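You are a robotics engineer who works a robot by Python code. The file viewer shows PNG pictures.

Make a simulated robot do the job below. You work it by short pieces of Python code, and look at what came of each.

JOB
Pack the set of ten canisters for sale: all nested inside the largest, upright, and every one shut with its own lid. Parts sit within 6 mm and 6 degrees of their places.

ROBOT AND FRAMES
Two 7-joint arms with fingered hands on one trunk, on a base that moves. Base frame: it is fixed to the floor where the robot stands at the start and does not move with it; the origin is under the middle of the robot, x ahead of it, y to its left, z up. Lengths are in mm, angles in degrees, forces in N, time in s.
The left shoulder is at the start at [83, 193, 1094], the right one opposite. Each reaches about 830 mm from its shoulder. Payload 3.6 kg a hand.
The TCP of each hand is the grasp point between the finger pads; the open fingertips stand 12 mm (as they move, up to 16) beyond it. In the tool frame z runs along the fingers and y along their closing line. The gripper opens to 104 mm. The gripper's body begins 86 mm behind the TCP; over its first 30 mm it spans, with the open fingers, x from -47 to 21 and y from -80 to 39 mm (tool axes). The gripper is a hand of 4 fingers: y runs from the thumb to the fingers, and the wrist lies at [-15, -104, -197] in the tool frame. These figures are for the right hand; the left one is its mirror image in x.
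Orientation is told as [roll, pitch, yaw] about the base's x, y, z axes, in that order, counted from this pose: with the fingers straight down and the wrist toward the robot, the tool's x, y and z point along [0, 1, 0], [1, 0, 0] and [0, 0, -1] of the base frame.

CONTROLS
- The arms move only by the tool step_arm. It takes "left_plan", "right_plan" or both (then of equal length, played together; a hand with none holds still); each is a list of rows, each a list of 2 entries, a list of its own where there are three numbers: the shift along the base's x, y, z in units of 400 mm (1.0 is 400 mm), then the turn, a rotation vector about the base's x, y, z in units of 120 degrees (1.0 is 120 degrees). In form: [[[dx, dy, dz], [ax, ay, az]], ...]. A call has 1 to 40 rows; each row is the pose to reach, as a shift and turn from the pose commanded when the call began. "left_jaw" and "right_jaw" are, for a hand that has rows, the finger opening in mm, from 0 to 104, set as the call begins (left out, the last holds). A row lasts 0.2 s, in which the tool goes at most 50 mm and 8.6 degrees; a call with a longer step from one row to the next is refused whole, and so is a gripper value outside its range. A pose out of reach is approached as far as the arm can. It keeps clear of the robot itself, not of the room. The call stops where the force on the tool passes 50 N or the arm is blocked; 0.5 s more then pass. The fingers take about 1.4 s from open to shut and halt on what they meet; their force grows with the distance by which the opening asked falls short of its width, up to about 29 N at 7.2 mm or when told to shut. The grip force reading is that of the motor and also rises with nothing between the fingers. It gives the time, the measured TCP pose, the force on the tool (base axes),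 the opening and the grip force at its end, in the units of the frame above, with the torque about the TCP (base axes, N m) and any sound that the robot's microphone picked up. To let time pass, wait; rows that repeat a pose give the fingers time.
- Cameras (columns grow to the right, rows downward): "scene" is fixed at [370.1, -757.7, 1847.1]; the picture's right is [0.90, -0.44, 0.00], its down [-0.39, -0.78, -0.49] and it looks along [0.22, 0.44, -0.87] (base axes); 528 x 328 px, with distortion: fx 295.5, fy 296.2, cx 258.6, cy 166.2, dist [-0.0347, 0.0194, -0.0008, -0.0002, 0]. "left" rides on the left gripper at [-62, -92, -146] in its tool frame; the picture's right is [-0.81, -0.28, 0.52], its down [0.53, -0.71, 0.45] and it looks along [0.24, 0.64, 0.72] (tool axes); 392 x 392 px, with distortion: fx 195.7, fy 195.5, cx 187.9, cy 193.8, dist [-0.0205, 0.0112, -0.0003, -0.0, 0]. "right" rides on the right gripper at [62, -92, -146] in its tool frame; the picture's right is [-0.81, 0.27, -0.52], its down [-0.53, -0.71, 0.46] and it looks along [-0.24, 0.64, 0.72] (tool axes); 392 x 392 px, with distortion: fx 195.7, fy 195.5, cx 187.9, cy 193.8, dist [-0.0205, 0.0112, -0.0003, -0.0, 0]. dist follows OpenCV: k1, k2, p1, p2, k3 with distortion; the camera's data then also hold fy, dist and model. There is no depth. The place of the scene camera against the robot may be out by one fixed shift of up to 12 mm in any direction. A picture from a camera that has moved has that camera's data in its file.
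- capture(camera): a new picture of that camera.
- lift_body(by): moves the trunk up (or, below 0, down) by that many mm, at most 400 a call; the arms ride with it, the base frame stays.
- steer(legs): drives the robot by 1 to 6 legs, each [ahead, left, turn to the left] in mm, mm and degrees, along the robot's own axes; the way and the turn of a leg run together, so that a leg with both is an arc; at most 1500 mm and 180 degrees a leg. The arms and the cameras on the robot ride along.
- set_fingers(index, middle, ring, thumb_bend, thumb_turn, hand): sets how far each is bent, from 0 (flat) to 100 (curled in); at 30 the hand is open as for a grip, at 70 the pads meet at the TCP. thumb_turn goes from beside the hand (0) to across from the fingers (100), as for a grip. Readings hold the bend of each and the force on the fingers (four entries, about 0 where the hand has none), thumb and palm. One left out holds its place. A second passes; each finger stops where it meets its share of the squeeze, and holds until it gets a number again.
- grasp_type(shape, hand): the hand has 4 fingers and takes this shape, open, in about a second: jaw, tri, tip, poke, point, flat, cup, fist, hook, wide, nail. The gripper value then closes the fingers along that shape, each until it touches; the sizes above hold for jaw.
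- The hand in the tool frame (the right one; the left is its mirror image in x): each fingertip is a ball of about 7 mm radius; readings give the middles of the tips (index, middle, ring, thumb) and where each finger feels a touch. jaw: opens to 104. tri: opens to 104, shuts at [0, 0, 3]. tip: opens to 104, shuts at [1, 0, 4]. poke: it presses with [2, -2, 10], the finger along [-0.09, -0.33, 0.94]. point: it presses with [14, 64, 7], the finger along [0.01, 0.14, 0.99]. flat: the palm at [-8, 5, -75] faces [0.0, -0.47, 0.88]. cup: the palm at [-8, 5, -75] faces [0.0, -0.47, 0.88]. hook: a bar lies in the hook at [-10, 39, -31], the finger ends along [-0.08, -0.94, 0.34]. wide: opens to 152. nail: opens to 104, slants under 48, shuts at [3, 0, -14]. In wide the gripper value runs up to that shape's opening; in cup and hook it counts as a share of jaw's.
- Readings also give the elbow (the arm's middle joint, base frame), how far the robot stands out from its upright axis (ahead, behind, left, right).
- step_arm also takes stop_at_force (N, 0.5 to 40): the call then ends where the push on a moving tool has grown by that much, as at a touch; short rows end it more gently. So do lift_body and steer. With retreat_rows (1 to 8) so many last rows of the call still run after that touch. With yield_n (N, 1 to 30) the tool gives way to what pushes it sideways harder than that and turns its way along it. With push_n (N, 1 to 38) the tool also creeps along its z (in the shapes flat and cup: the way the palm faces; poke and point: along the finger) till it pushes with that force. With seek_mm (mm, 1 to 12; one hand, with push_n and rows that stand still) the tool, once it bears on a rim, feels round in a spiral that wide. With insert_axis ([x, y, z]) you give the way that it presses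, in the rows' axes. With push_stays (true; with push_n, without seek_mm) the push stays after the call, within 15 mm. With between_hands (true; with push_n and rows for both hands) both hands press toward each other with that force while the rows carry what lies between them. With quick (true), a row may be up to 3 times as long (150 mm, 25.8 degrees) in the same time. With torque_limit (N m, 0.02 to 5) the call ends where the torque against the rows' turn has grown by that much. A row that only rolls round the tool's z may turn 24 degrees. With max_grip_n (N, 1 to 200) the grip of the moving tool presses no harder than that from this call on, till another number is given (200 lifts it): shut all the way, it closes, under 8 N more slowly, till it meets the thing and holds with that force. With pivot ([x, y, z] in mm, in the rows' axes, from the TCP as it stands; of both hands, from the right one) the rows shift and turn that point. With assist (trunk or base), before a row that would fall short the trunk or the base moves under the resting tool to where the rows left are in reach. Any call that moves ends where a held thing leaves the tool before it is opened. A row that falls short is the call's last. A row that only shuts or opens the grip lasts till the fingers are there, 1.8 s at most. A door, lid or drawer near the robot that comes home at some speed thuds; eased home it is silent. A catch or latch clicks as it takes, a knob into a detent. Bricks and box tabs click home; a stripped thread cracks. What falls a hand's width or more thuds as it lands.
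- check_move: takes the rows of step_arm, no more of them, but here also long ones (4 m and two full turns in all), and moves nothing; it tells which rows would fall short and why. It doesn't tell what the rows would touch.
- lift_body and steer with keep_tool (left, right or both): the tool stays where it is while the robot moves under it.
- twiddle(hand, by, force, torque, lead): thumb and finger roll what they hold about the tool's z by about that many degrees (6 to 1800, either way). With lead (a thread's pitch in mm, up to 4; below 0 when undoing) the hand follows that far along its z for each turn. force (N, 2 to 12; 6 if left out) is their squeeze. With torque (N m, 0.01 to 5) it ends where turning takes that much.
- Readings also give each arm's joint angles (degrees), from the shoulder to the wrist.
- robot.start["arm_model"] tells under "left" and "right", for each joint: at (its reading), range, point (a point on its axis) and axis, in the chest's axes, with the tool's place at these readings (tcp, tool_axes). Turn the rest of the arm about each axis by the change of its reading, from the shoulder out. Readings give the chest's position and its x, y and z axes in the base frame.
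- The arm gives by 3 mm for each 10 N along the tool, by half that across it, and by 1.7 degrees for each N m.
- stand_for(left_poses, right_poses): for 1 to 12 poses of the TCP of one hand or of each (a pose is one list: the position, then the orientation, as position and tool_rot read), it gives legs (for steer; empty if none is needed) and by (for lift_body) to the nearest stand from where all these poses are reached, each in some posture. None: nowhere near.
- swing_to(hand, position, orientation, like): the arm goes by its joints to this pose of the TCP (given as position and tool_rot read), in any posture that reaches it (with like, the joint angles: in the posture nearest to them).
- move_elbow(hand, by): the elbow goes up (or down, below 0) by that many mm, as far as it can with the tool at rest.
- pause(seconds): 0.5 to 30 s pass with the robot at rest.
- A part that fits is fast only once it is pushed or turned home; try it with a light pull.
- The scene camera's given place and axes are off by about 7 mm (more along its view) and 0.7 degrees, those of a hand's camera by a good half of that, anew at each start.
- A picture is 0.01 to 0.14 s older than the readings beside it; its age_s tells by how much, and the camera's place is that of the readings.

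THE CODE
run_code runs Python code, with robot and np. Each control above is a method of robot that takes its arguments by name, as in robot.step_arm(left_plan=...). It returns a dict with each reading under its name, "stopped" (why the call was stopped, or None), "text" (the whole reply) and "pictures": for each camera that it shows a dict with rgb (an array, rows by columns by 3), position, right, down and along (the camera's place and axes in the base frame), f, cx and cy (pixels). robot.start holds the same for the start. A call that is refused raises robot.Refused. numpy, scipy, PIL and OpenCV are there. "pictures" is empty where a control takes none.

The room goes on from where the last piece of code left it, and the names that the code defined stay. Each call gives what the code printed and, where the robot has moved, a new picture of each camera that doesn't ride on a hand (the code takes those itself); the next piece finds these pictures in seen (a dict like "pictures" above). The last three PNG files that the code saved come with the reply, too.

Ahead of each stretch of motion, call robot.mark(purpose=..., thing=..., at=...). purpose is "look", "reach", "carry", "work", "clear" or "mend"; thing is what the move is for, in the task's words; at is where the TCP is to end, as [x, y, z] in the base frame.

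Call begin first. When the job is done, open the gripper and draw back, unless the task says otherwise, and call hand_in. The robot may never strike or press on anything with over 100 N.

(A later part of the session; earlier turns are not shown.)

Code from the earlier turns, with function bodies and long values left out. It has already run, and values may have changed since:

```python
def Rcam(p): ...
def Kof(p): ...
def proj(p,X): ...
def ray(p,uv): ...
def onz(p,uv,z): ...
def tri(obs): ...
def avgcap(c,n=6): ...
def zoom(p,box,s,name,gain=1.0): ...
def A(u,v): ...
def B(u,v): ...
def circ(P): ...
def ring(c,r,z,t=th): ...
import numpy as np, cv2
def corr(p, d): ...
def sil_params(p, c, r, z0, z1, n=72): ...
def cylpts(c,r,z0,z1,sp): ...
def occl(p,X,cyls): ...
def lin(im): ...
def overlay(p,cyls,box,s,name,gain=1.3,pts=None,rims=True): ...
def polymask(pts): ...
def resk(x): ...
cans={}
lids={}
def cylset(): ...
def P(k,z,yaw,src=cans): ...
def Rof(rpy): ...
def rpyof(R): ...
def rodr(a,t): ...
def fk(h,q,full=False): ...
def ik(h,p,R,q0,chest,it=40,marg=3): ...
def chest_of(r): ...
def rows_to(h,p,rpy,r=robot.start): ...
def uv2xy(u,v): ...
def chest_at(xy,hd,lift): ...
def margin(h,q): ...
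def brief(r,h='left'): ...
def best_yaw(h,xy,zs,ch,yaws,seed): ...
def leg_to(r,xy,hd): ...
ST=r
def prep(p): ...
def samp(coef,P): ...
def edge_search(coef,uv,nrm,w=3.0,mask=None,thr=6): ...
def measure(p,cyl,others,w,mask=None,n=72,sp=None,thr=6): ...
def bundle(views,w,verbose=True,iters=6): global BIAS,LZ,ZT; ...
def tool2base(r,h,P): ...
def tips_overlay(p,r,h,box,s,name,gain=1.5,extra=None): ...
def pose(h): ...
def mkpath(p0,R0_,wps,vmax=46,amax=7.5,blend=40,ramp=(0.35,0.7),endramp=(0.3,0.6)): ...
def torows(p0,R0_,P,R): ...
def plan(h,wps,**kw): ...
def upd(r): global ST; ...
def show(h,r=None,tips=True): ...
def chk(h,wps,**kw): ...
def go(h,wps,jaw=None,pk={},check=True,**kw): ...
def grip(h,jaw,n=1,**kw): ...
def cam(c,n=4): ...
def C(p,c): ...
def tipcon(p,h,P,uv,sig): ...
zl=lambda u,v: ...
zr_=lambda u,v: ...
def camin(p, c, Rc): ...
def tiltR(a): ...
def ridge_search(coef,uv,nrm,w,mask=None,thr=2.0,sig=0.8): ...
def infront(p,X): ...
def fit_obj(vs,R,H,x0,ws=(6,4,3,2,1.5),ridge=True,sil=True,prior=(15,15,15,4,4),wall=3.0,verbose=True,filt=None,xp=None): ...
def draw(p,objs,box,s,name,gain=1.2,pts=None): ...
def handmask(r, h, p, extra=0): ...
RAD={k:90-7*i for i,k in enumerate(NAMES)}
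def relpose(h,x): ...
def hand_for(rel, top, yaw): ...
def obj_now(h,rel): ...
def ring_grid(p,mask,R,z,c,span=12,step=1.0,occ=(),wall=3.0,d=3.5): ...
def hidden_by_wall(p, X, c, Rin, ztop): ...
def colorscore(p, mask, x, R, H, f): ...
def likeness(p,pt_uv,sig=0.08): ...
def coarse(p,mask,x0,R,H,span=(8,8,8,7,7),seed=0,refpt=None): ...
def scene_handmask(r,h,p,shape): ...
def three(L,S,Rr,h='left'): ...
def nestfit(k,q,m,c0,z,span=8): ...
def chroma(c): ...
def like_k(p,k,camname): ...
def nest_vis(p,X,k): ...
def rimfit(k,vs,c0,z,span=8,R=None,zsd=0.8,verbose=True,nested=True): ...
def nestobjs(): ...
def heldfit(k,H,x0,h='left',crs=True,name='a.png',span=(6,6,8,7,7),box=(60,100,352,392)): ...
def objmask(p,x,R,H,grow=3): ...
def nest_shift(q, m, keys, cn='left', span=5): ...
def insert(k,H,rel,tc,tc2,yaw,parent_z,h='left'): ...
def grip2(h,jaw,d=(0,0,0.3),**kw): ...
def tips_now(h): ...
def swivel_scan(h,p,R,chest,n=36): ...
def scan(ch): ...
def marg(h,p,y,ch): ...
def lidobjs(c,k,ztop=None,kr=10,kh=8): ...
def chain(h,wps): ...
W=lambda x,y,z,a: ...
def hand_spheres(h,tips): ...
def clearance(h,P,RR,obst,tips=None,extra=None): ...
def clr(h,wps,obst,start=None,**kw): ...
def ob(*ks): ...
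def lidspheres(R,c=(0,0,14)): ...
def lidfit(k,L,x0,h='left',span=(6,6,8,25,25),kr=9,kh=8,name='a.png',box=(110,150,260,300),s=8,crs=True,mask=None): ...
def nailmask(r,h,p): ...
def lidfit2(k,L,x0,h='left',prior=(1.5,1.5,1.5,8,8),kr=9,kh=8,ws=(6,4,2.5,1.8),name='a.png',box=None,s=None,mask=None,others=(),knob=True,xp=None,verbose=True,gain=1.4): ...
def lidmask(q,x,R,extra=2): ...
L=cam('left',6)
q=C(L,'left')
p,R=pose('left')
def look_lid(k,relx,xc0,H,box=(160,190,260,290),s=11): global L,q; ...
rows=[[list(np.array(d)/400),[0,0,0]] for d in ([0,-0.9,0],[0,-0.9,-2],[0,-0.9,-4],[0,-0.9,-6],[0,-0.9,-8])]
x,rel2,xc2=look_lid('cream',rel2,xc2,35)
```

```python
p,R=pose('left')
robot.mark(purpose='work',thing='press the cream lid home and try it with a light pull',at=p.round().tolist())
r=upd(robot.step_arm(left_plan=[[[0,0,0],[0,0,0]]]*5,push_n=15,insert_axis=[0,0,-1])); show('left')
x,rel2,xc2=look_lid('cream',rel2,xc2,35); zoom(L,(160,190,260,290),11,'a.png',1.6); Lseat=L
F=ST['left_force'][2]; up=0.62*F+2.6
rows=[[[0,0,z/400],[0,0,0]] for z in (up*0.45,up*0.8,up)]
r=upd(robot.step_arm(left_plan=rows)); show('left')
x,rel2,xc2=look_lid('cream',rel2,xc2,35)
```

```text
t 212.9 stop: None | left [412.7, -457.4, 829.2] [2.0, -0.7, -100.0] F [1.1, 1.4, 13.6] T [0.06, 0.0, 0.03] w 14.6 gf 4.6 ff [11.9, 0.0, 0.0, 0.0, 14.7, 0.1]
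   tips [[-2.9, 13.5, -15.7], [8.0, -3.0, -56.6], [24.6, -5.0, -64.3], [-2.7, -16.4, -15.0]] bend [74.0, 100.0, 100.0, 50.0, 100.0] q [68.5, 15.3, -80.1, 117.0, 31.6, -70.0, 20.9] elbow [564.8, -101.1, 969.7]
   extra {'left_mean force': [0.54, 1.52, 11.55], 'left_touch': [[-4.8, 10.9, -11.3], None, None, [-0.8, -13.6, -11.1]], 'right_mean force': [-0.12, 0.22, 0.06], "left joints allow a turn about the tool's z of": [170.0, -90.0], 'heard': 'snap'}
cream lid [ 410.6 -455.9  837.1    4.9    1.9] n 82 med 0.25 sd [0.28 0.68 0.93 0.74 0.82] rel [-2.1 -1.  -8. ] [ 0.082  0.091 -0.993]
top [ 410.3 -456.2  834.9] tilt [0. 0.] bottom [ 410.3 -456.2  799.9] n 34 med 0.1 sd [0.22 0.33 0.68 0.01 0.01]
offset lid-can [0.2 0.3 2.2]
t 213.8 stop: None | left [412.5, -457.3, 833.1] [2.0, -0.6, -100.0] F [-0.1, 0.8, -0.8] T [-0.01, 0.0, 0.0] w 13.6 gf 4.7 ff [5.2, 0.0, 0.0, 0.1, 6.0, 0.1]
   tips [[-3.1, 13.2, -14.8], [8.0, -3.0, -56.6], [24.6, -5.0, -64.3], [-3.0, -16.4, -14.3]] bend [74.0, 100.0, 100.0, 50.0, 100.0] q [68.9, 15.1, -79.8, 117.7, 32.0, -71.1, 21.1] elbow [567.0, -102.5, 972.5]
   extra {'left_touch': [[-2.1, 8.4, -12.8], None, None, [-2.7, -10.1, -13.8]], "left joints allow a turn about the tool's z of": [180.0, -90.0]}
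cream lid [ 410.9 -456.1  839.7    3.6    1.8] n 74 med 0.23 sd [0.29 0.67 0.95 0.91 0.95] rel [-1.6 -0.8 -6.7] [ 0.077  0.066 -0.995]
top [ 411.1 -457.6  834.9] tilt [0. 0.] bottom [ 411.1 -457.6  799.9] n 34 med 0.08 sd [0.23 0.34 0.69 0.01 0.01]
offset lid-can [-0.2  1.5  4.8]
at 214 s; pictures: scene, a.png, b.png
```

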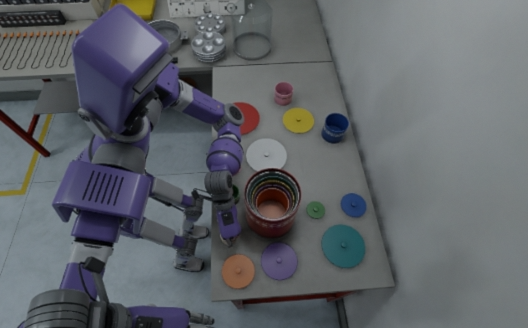

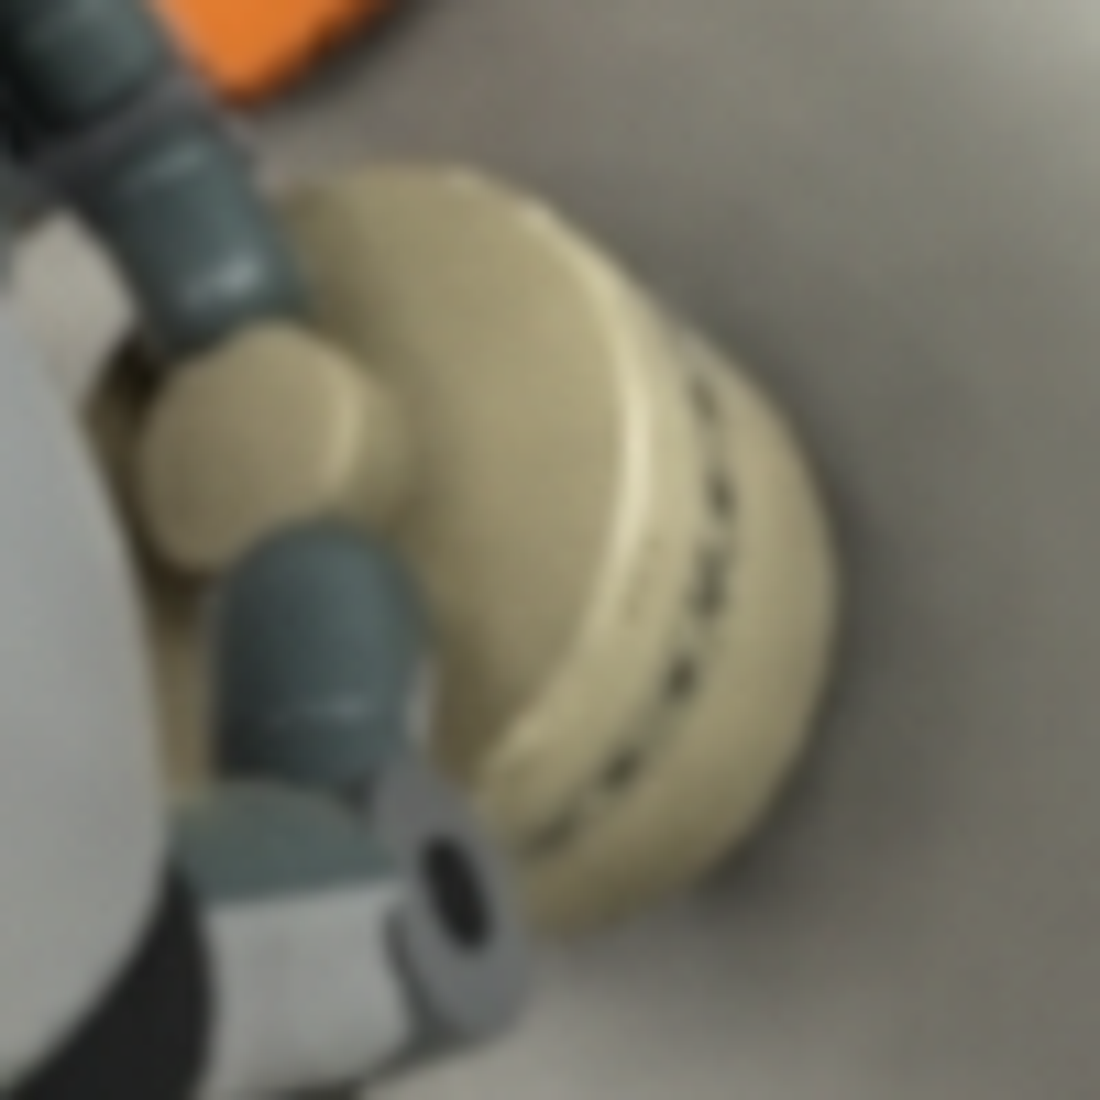

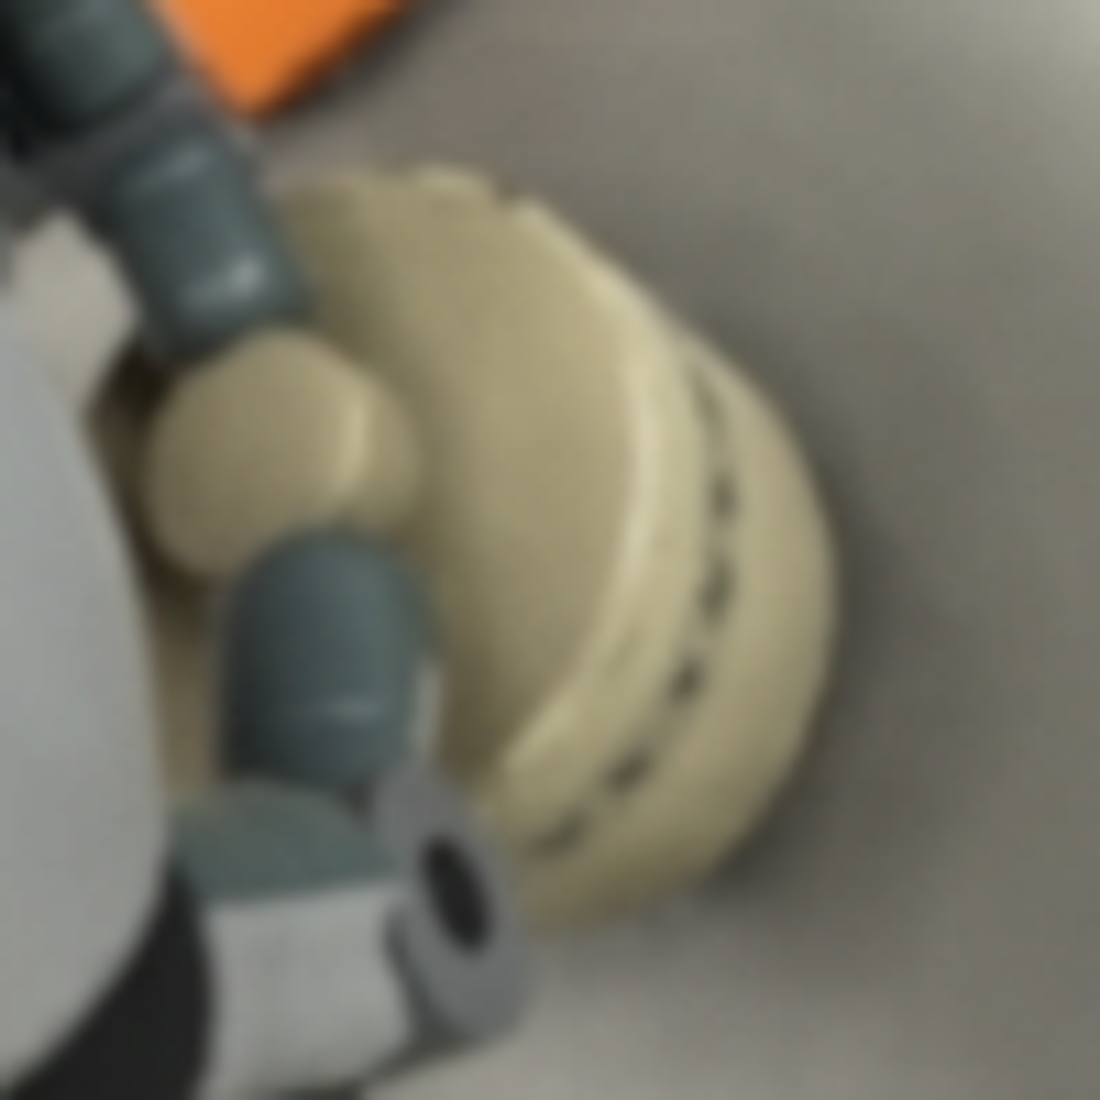

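```python
print(cans['green'],cans['pink'],cans['blue'],lids['green'],lids['pink'],lids['blue'])
relc=(np.array([-2.6,-1.5,-8.0]),np.array([0.035,0.03,-0.999])); relc=(relc[0],relc[1]/np.linalg.norm(relc[1]))
p,R=pose('left'); print(R.T@[0,0,1])
g=np.array(cans['green'][:2])
pg,Rg=hand_for(relc,[g[0],g[1],851.3+38.5+12],-130); print(pg,rpyof(Rg))
wps=[(p+[0,0,45],None,25),(np.r_[435,-395,905],[1,0,-115],60),(pg,Rg)]
print(chk('left',wps)); clr('left',wps,ob('red','green'),extra=lidspheres(27,(-2.6,-1.5,26)))
clr('left',[(pg-[0,0,58],Rg)],ob('red'),start=(pg,Rg))
```

```text
[np.float64(474.4911635420248), np.float64(-318.24493757516973), np.float64(33.445935680182814), np.float64(51.379044408284)] [np.float64(882.5340950137925), np.float64(34.113403372233314), np.float64(40.620389959423676), np.float64(67.90335187000186)] [np.float64(983.7184427365543), np.float64(-231.73428281195365), np.float64(47.60580559068053), np.float64(84.17478239599932)] [np.float64(738.9936023112277), np.float64(-498.66731848250504), np.float64(34.859139494534794)] [np.float64(527.6391511635076), np.float64(-196.48600124375565), np.float64(40.68877541981193)] [np.float64(878.4335582291981), np.float64(-543.2452021714811), np.float64(48.313186029380525)]
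[ 0.03489758  0.01047178 -0.99933603]
[ 475.5784052  -321.42596648  893.94449488] [   2.00653893   -1.71902299 -130.03010604]
every row is in reach
clearance {'red': (15.7, 14, [25.0, 5.0, -89.0]), 'green': (11.3, 21, [-19.0, -18.0, 26.0])}
clearance {'red': (23.7, 0, [25.0, 18.0, -80.0])}
at 214 s; pictures: scene
```

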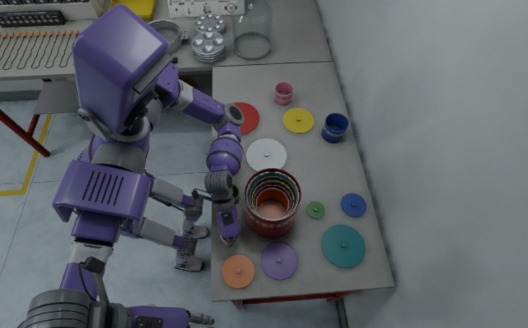

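```python
robot.mark(purpose='carry',thing='shut cream canister into the green canister',at=(pg-[0,0,58]).round().tolist())
wps=[(p+[0,0,45],None,25),(np.r_[432,-393,905],[1.5,-1,-115],60),(pg,Rg)]
r=go('left',wps,pk=dict(vmax=28,ramp=(0.3,0.5,0.8),endramp=(0.25,0.5,0.8)))
L=cam('left',6); q=C(L,'left'); m=nailmask(L['state'],'left',q)
x0=obj_now('left',relc)
x,b=fit_obj([(q,m,[],0)],27,38.5,x0,ws=(5,3,2,1.5),ridge=False,prior=(2,2,1,5,5)); pts=fit_obj.pts[0]
draw(q,[(x,27,38.5),(np.r_[g,851.3,0,0],34,51.5)],(140,180,300,340),7,'a.png',gain=1.5,pts=pts)
zoom(L,(0,0,392,392),3,'b.png',1.3)
```

```text
t 216.1 stop: None | left [475.9, -322.3, 895.0] [1.9, -1.7, -129.9] F [0.3, -0.1, -0.4] T [-0.03, -0.01, 0.0] w 13.5 gf 5.4 ff [5.2, 0.0, 0.0, 0.0, 5.6, 0.0]
   tips [[-3.1, 13.2, -14.8], [8.0, -3.0, -56.6], [24.6, -5.0, -64.3], [-3.0, -16.4, -14.3]] bend [74.0, 100.0, 100.0, 50.0, 100.0] q [76.6, 44.3, -70.2, 131.3, 76.2, -63.9, -23.5] elbow [621.5, 33.4, 1049.9]
   extra {'left_touch': [[-2.9, 8.4, -13.3], None, None, [-2.6, -10.6, -14.0]], "left joints allow a turn about the tool's z of": [200.0, -30.0]}
top [ 476.1 -319.8  902.6] tilt [-3.2   5.11] bottom [ 472.7 -322.   864.4] n 48 med 0.22 sd [0.45 1.32 0.9  2.32 0.81]
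at 216 s; pictures: scene, a.png, b.png
```

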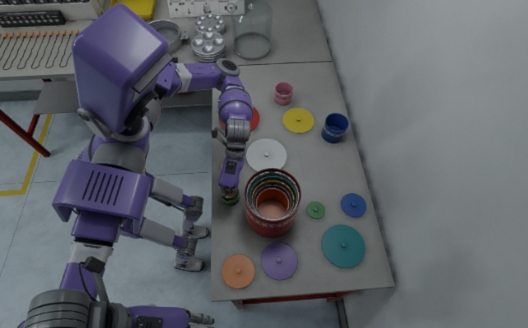

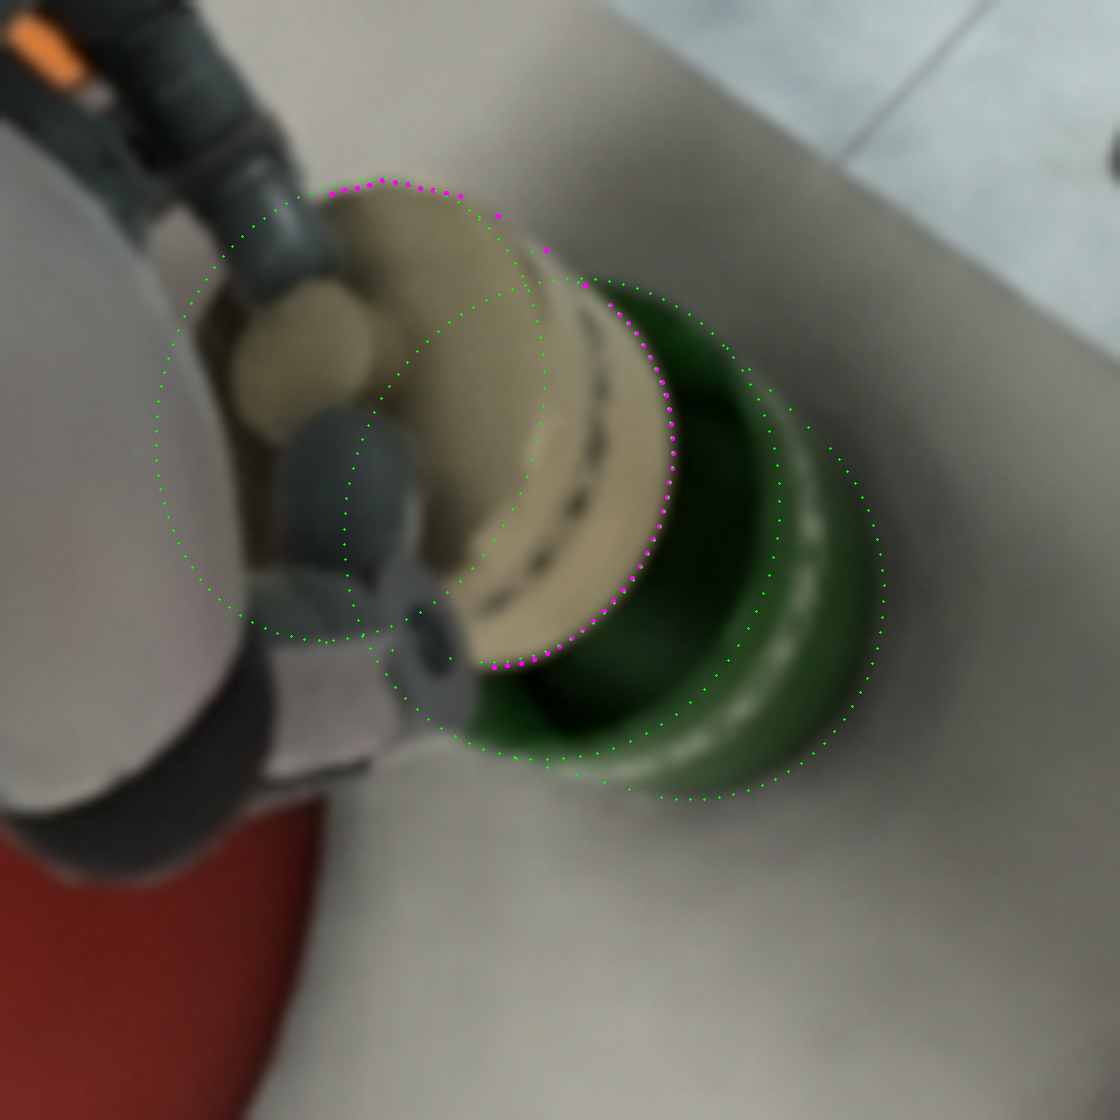

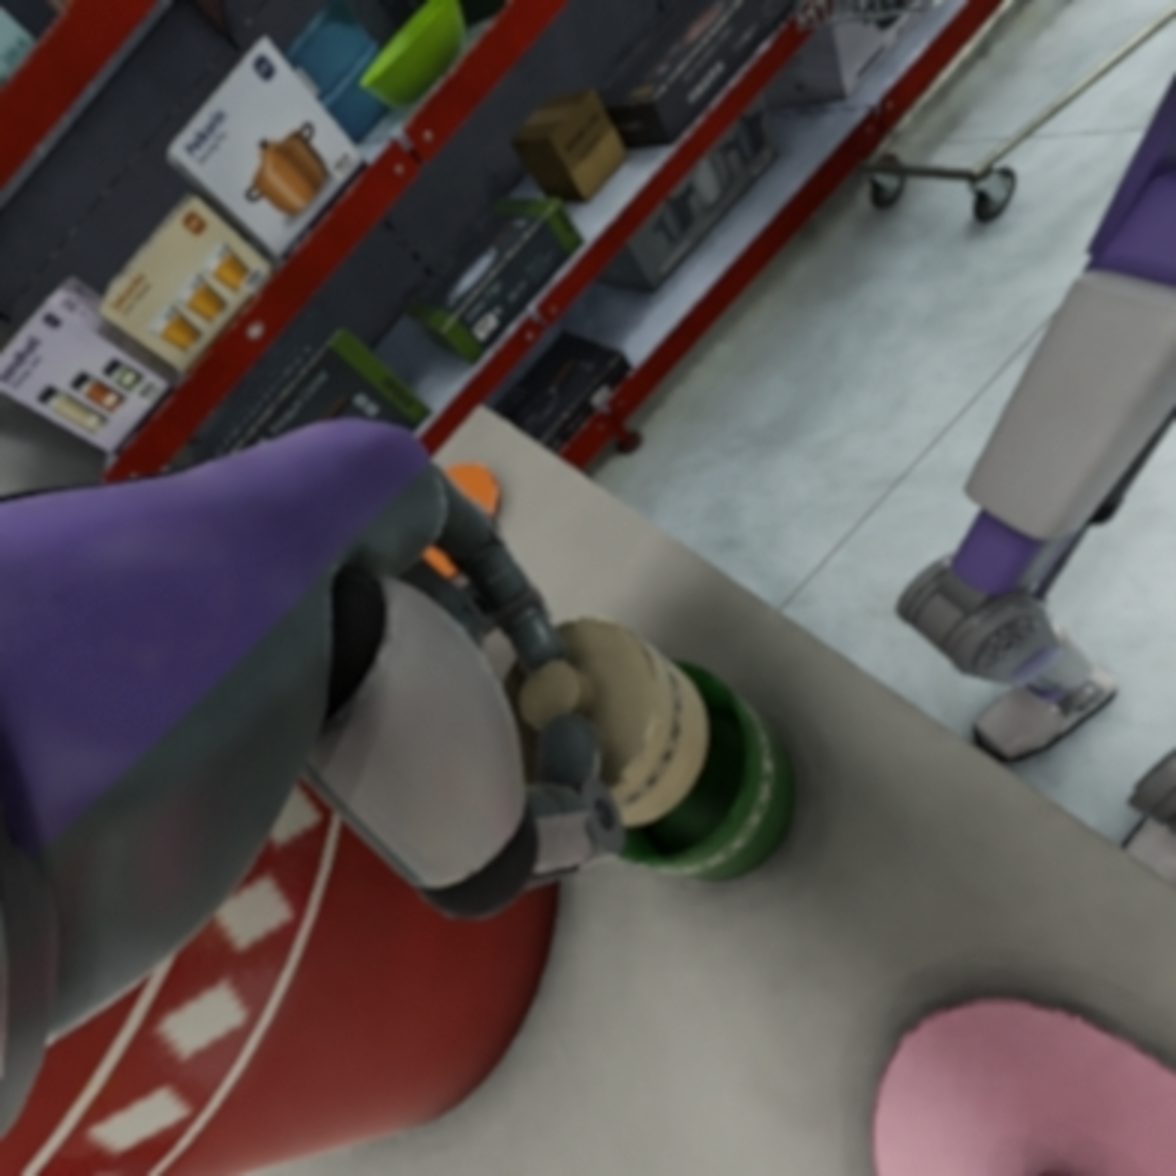

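```python
qs=C(Lseat,'left'); ms=nailmask(Lseat['state'],'left',qs)
for Hh,Rr in ((38.5,27),(37,27),(36,27),(37,26.6)):
    print('H',Hh,Rr)
    xs,bs=fit_obj([(qs,ms,[],0)],Rr,Hh,np.r_[410.3,-456.2,838,0,0],ws=(3,2,1.5),ridge=False,prior=(2,2,1,5,5))
    x,b=fit_obj([(q,m,[],0)],Rr,Hh,x0,ws=(5,3,2,1.5),ridge=False,prior=(2,2,1,5,5))
mm=m|lidmask(q,x,27,3)|lidmask(q,np.r_[b,x[3:]],27,4)
xg,bg=fit_obj([(q,mm,[],0)],33.7,51.5,np.r_[g,851.3,0,0],ws=(4,3,2,1.5),ridge=False,prior=(4,4,0.7,0.01,0.01))
draw(q,[(xg,33.7,51.5)],(140,180,300,340),7,'a.png',gain=2.2,pts=fit_obj.pts[0])
```

```text
H 38.5 27
top [ 410.8 -456.   837.9] tilt [-0.72  0.7 ] bottom [ 410.3 -456.5  799.4] n 48 med 0.16 sd [0.53 1.19 0.91 2.2  1.05]
top [ 476.1 -319.8  902.6] tilt [-3.2   5.11] bottom [ 472.7 -322.   864.4] n 48 med 0.22 sd [0.45 1.32 0.9  2.32 0.81]
H 37 27
top [ 410.5 -455.5  837.7] tilt [-0.82  0.49] bottom [ 410.2 -456.   800.7] n 48 med 0.18 sd [0.51 1.15 0.9  2.18 1.08]
top [ 476.  -319.6  902.2] tilt [-2.78  4.71] bottom [ 472.9 -321.4  865.4] n 53 med 0.24 sd [0.43 1.25 0.85 2.27 0.83]
H 36 27
top [ 410.3 -455.4  837.1] tilt [-0.52  0.3 ] bottom [ 410.1 -455.7  801.1] n 54 med 0.18 sd [0.49 1.11 0.85 2.18 1.08]
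top [ 475.9 -319.4  902. ] tilt [-2.57  4.48] bottom [ 473.  -321.   866.1] n 54 med 0.21 sd [0.42 1.2  0.81 2.22 0.83]
H 37 26.6
top [ 410.1 -455.8  837.2] tilt [0.32 0.01] bottom [ 410.1 -455.5  800.2] n 55 med 0.28 sd [0.52 1.12 0.83 2.12 1.11]
top [ 475.5 -319.6  902.1] tilt [-1.95  4.12] bottom [ 472.8 -320.9  865.2] n 54 med 0.24 sd [0.42 1.24 0.79 2.3  0.84]
top [ 474.6 -318.8  851.3] tilt [ 0. -0.] bottom [ 474.6 -318.8  799.8] n 47 med 0.16 sd [0.19 0.24 0.65 0.01 0.01]
at 216 s; pictures: a.png
```

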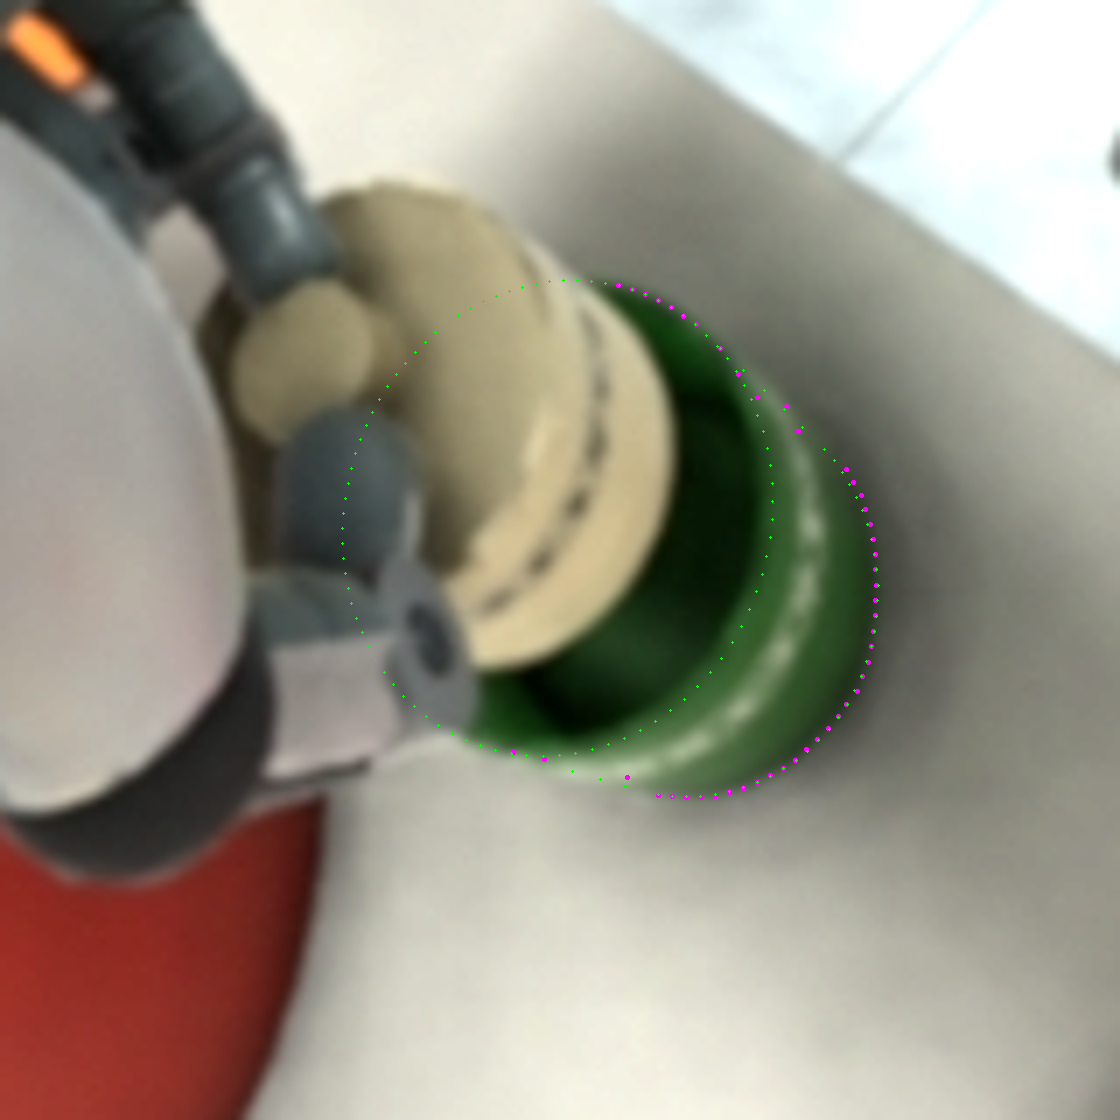

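```python
x=np.array([475.9,-319.8,902.6,-2.2,4.2]); relc=relpose('left',x); print(relc)
p1,R1=hand_for(relc,[xg[0],xg[1],896],-130); print(p1,rpyof(R1))
r=go('left',[(p1,R1,3),(p1-[0,0,36],R1)],pk=dict(vmax=9,amax=2.5,ramp=(0.5,),endramp=(0.6,)),check=False)
L=cam('left',6); q=C(L,'left'); zoom(L,(140,180,300,340),7,'a.png',1.8)
draw(q,[(obj_now('left',relc),27,1),(xg,33.7,51.5)],(140,180,300,340),7,'b.png',gain=1.8)
```

```text
(array([-1.34898754, -1.69160527, -7.70251285]), array([ 0.06465515, -0.04679214, -0.99681002]))
[ 475.20850207 -321.04131097  888.3301232 ] [   3.71112345    2.68197125 -129.91309636]
t 217.9 stop: None | left [475.2, -319.7, 851.4] [3.6, 2.6, -129.8] F [-0.4, -0.3, -0.1] T [-0.03, -0.02, -0.01] w 13.5 gf 4.3 ff [5.1, 0.1, 0.0, 0.0, 5.5, 0.1]
   tips [[-3.1, 13.2, -14.8], [8.0, -3.0, -56.6], [24.6, -5.0, -64.3], [-3.0, -16.4, -14.3]] bend [74.0, 100.0, 100.0, 50.0, 100.0] q [73.5, 42.4, -74.7, 129.5, 66.4, -64.1, -22.8] elbow [610.3, 31.6, 1032.2]
   extra {'left_touch': [[-2.7, 7.9, -13.7], None, None, [-2.1, -11.0, -13.3]], "left joints allow a turn about the tool's z of": [210.0, -130.0]}
at 218 s; pictures: scene, a.png, b.png
```

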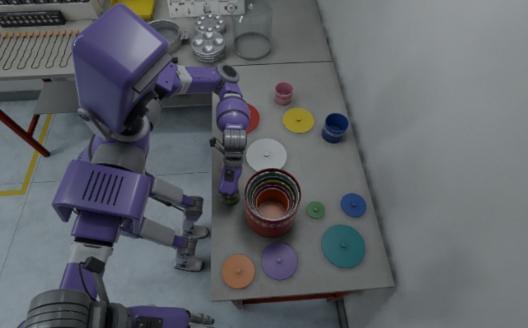

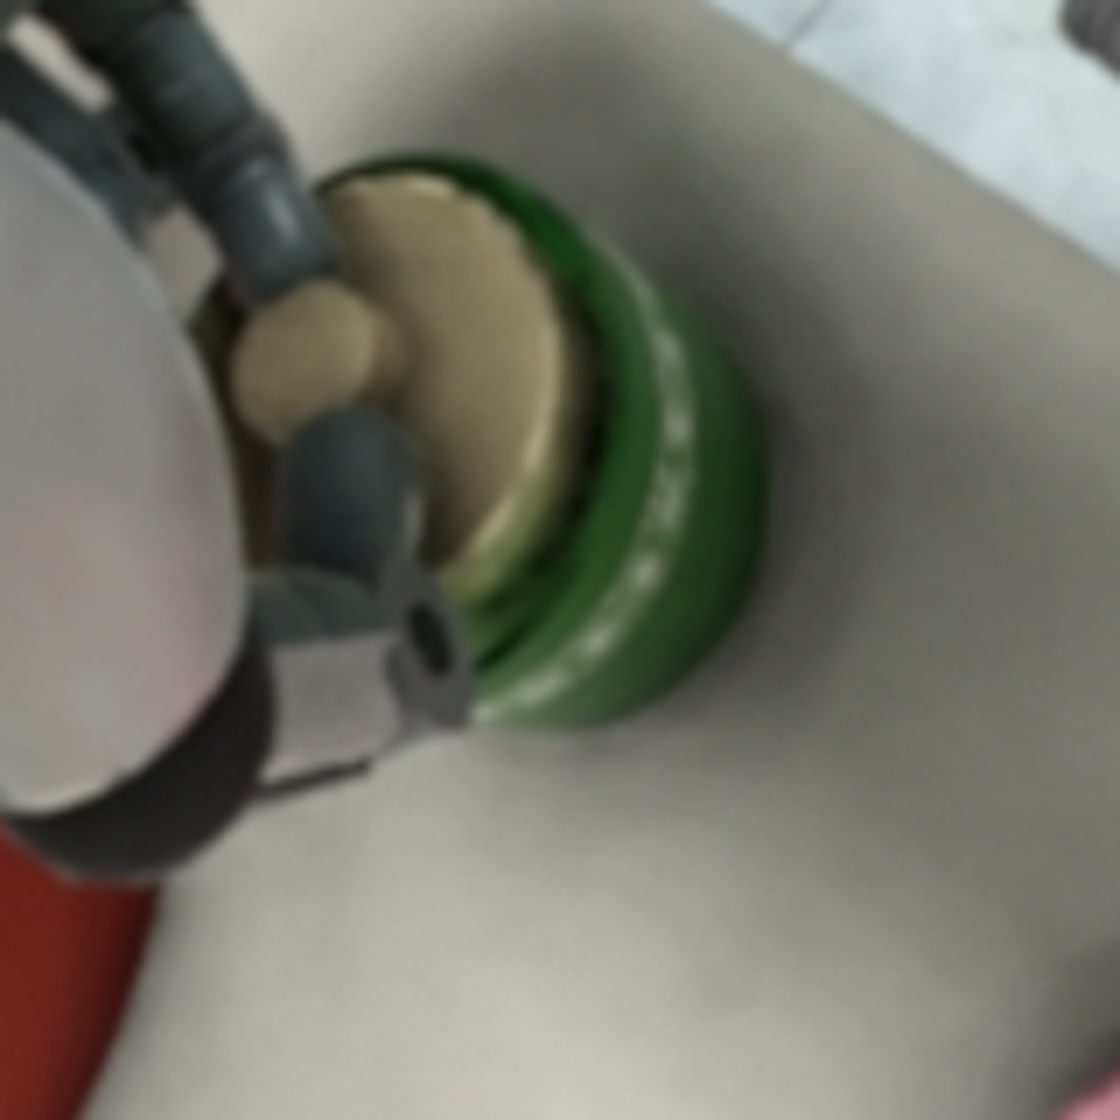

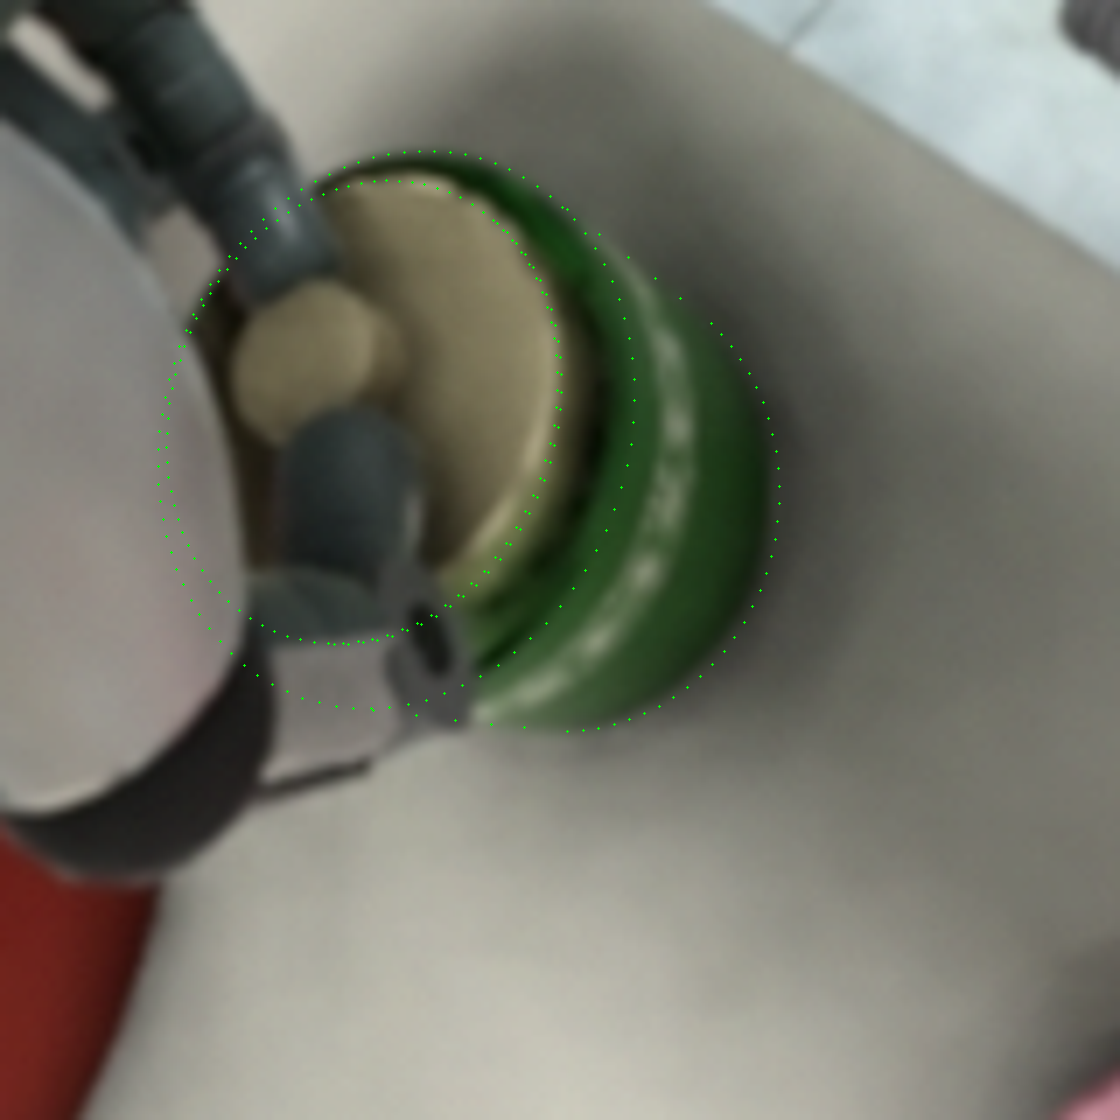

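```python
p,R=pose('left')
r=go('left',[(p-[0,0,21],None)],pk=dict(vmax=4,ramp=(),endramp=()),check=False,stop_at_force=2)
L=cam('left',6); q=C(L,'left'); zoom(L,(140,180,300,340),7,'a.png',1.8); print(obj_now('left',relc))
```

```text
t 219.3 stop: stopped in row 4 (left hand): the force on the tool changed by as much as was asked; the commanded pose now lies on the row's line, as far along as the tool got | left [475.5, -320.4, 843.8] [3.7, 2.7, -129.9] F [0.5, -0.4, 1.0] T [-0.02, 0.01, 0.0] w 13.6 gf 4.2 ff [6.2, 0.0, 0.0, 0.0, 5.8, 0.1]
   tips [[-3.1, 13.2, -14.8], [8.0, -3.0, -56.6], [24.6, -5.0, -64.3], [-3.0, -16.4, -14.3]] bend [74.0, 100.0, 100.0, 50.0, 100.0] q [72.6, 42.3, -75.2, 128.5, 65.5, -63.3, -23.7] elbow [608.7, 29.8, 1030.1]
   extra {'left_touch': [[-3.3, 7.7, -12.8], None, None, [-3.6, -10.6, -13.8]], "left joints allow a turn about the tool's z of": [210.0, -130.0], 'stopped in row 4 (left hand)': "the force on the tool changed by as much as was asked; the commanded pose now lies on the row's line, as far along as the tool got"}
[ 4.74940181e+02 -3.18195987e+02  8.51470654e+02  2.09583138e-02
 -3.04032661e-03]
at 219 s; pictures: scene, a.png
```

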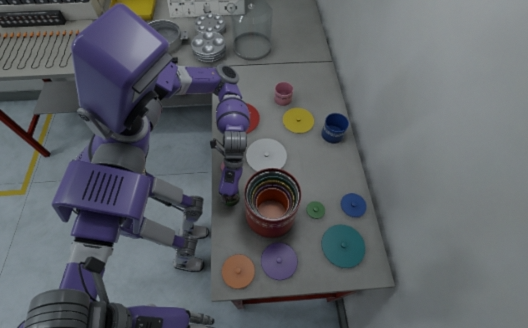

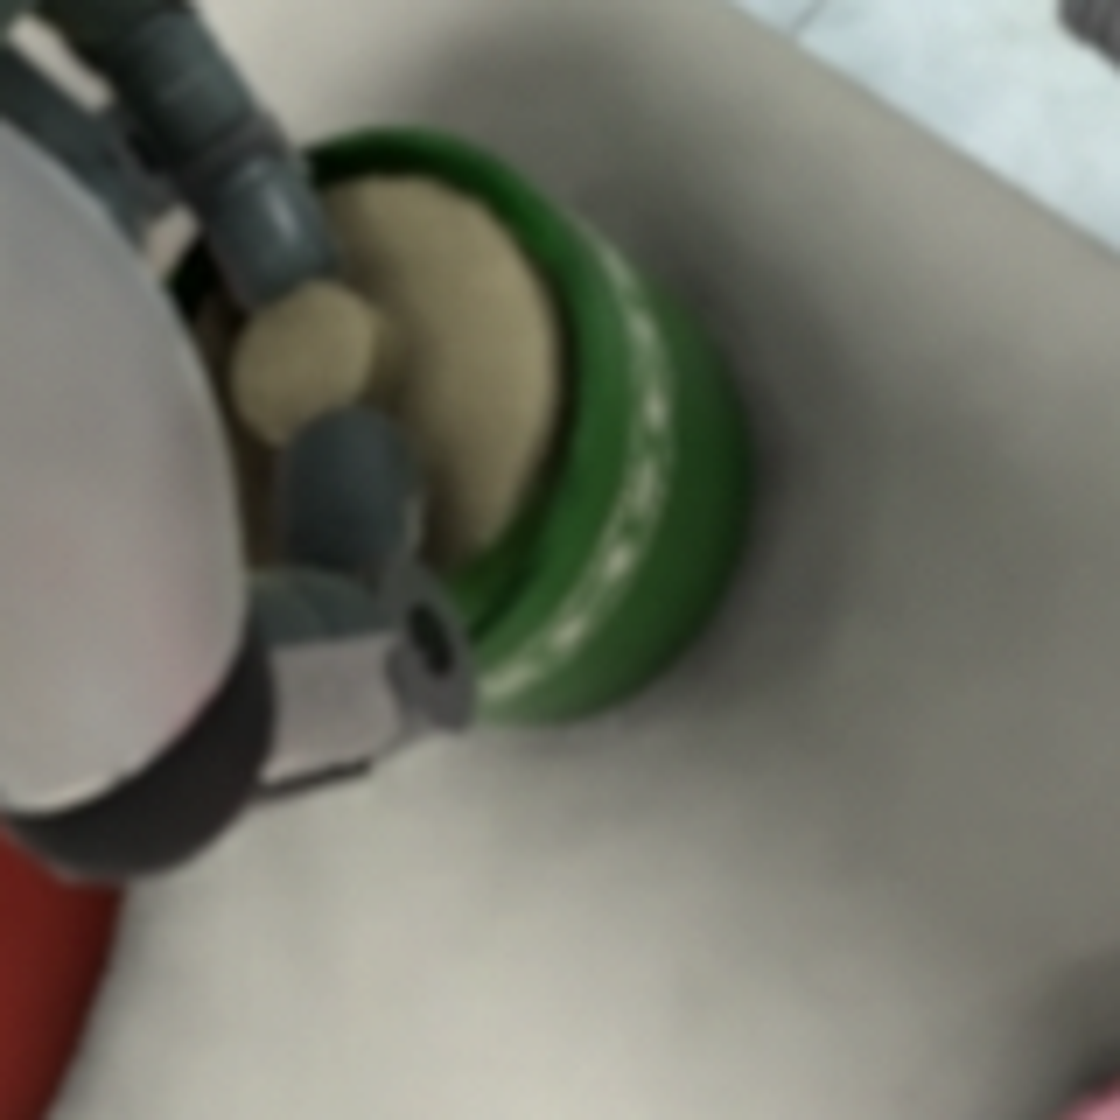

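```python
p,R=pose('left')
r=go('left',[(p-[0,0,12],None)],pk=dict(vmax=3,ramp=(),endramp=()),check=False,stop_at_force=4)
L=cam('left',6); q=C(L,'left'); zoom(L,(140,180,300,340),7,'a.png',1.8); print(obj_now('left',relc))
```

```text
t 220.3 stop: stopped in row 3 (left hand): the force on the tool changed by as much as was asked; the commanded pose now lies on the row's line, as far along as the tool got | left [475.2, -320.6, 843.7] [3.7, 2.6, -129.8] F [-0.1, -0.1, 1.2] T [-0.05, 0.03, 0.01] w 13.6 gf 5.4 ff [6.9, 0.1, 0.0, 0.0, 5.9, 0.1]
   tips [[-3.1, 12.2, -14.1], [8.0, -3.0, -56.6], [24.6, -5.0, -64.3], [-3.0, -16.4, -14.3]] bend [74.0, 100.0, 100.0, 50.0, 100.0] q [72.5, 42.3, -75.2, 128.5, 65.5, -63.2, -23.7] elbow [611.2, 31.5, 1028.5]
   extra {'left_touch': [[-3.5, 7.6, -13.1], None, None, [-3.8, -11.3, -14.0]], "left joints allow a turn about the tool's z of": [210.0, -130.0], 'stopped in row 3 (left hand)': "the force on the tool changed by as much as was asked; the commanded pose now lies on the row's line, as far along as the tool got"}
[ 4.74644904e+02 -3.18386683e+02  8.51368318e+02 -5.58647820e-02
  6.10072485e-02]
at 220 s; pictures: scene, a.png
```

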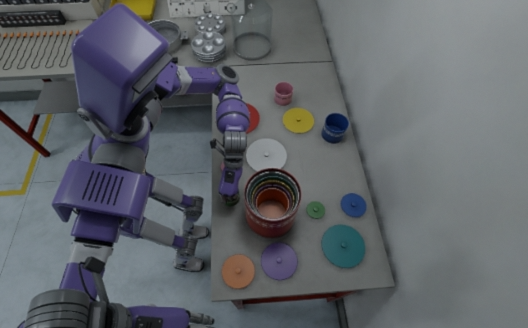

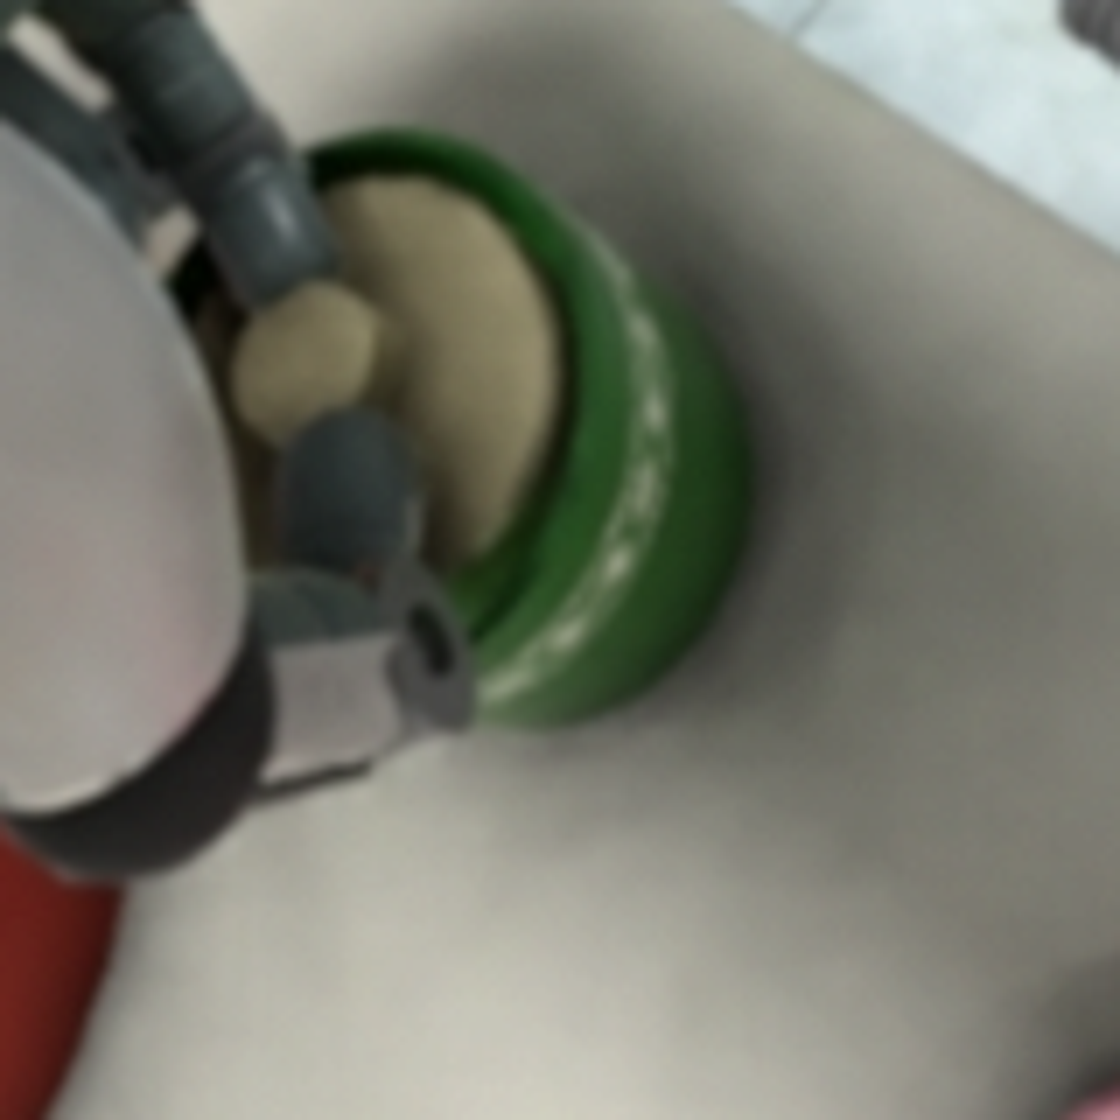

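```python
cans['green'][0],cans['green'][1]=474.8,-318.8
def knobpose(c,yaw,z,h='left'):
    R=Rof([0,0,yaw]); sx=1 if h=='left' else -1
    return np.r_[(np.r_[c[:2],0]-R@np.array([-2.5*sx,-1.5,0]))[:2],z],R
p,R=pose('left')
pk_,Rk=knobpose(lids['green'],-110,845)
wps=[(p+[0,0,50],None,30),(np.r_[570,-265,925],[0,0,-125],80),(np.r_[745,-325,925],[0,0,-115],90),(pk_+[4,10,40],Rk,40),(pk_,Rk)]
print(chk('left',wps)); clr('left',wps,ob('red','blue'))
clr('left',[(pk_-[0,0,45],Rk)],ob('red'),start=(pk_,Rk)); print(chk('left',wps+[(pk_-[0,0,46],Rk)]))
```

```text
every row is in reach
clearance {'red': (16.4, 10, [34.0, 26.0, -72.0]), 'blue': (207.1, 36, [15.0, -62.0, -141.0])}
clearance {'red': (24.3, 0, [-62.0, -92.0, -146.0])}
every row is in reach
at 220 s; pictures: scene
```

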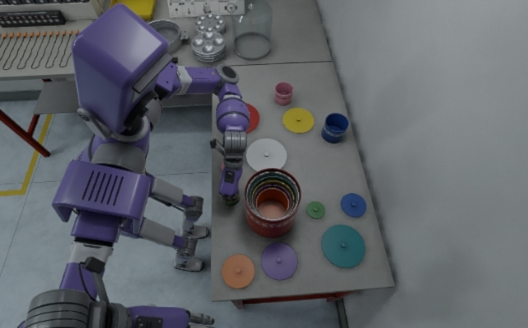

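```python
def nailx(h='left'):
    sx=1 if h=='left' else -1
    return np.array([[-4*sx,36,-18,8],[-6*sx,46,-27,9],[-8*sx,52,-38,10],[-9*sx,40,-55,11],[11*sx,30,-24,10],[30*sx,28,-30,10],[-3*sx,-42,-28,12.]])
wps=[(p+[0,0,50],None,30),(np.r_[570,-250,925],[0,0,-125],80),(np.r_[760,-305,925],[0,0,-115],100),(pk_+[6,12,40],Rk,40),(pk_,Rk)]
print(chk('left',wps)); clr('left',wps,ob('red'),extra=nailx())
robot.mark(purpose='clear',thing='cream canister in the green canister',at=(p+[0,0,3]).round().tolist())
r=upd(robot.step_arm(left_plan=[[[0,0,1.5/400],[0,0,0]],[[0,0,2.5/400],[0,0,0]]],left_jaw=28.0)); show('left')
L=cam('left',4); zoom(L,(140,180,300,340),7,'a.png',1.8)
```

```text
every row is in reach
clearance {'red': (21.4, 8, [34.0, 26.0, -72.0])}
t 221.2 stop: None | left [474.8, -319.6, 844.6] [3.7, 2.7, -129.8] F [-1.2, 0.2, 0.6] T [-0.02, 0.0, 0.02] w 20.7 gf 0.1 ff [0.0, 0.0, 0.0, 0.0, 0.0, 0.0]
   tips [[-3.9, 16.2, -15.6], [8.0, -3.0, -56.6], [24.6, -5.0, -64.3], [-2.7, -20.3, -14.1]] bend [73.0, 100.0, 100.0, 50.0, 100.0] q [72.7, 42.5, -75.1, 128.8, 65.6, -63.5, -23.6] elbow [608.7, 31.1, 1029.8]
   extra {"left joints allow a turn about the tool's z of": [210.0, -130.0]}
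at 221 s; pictures: scene, a.png
```

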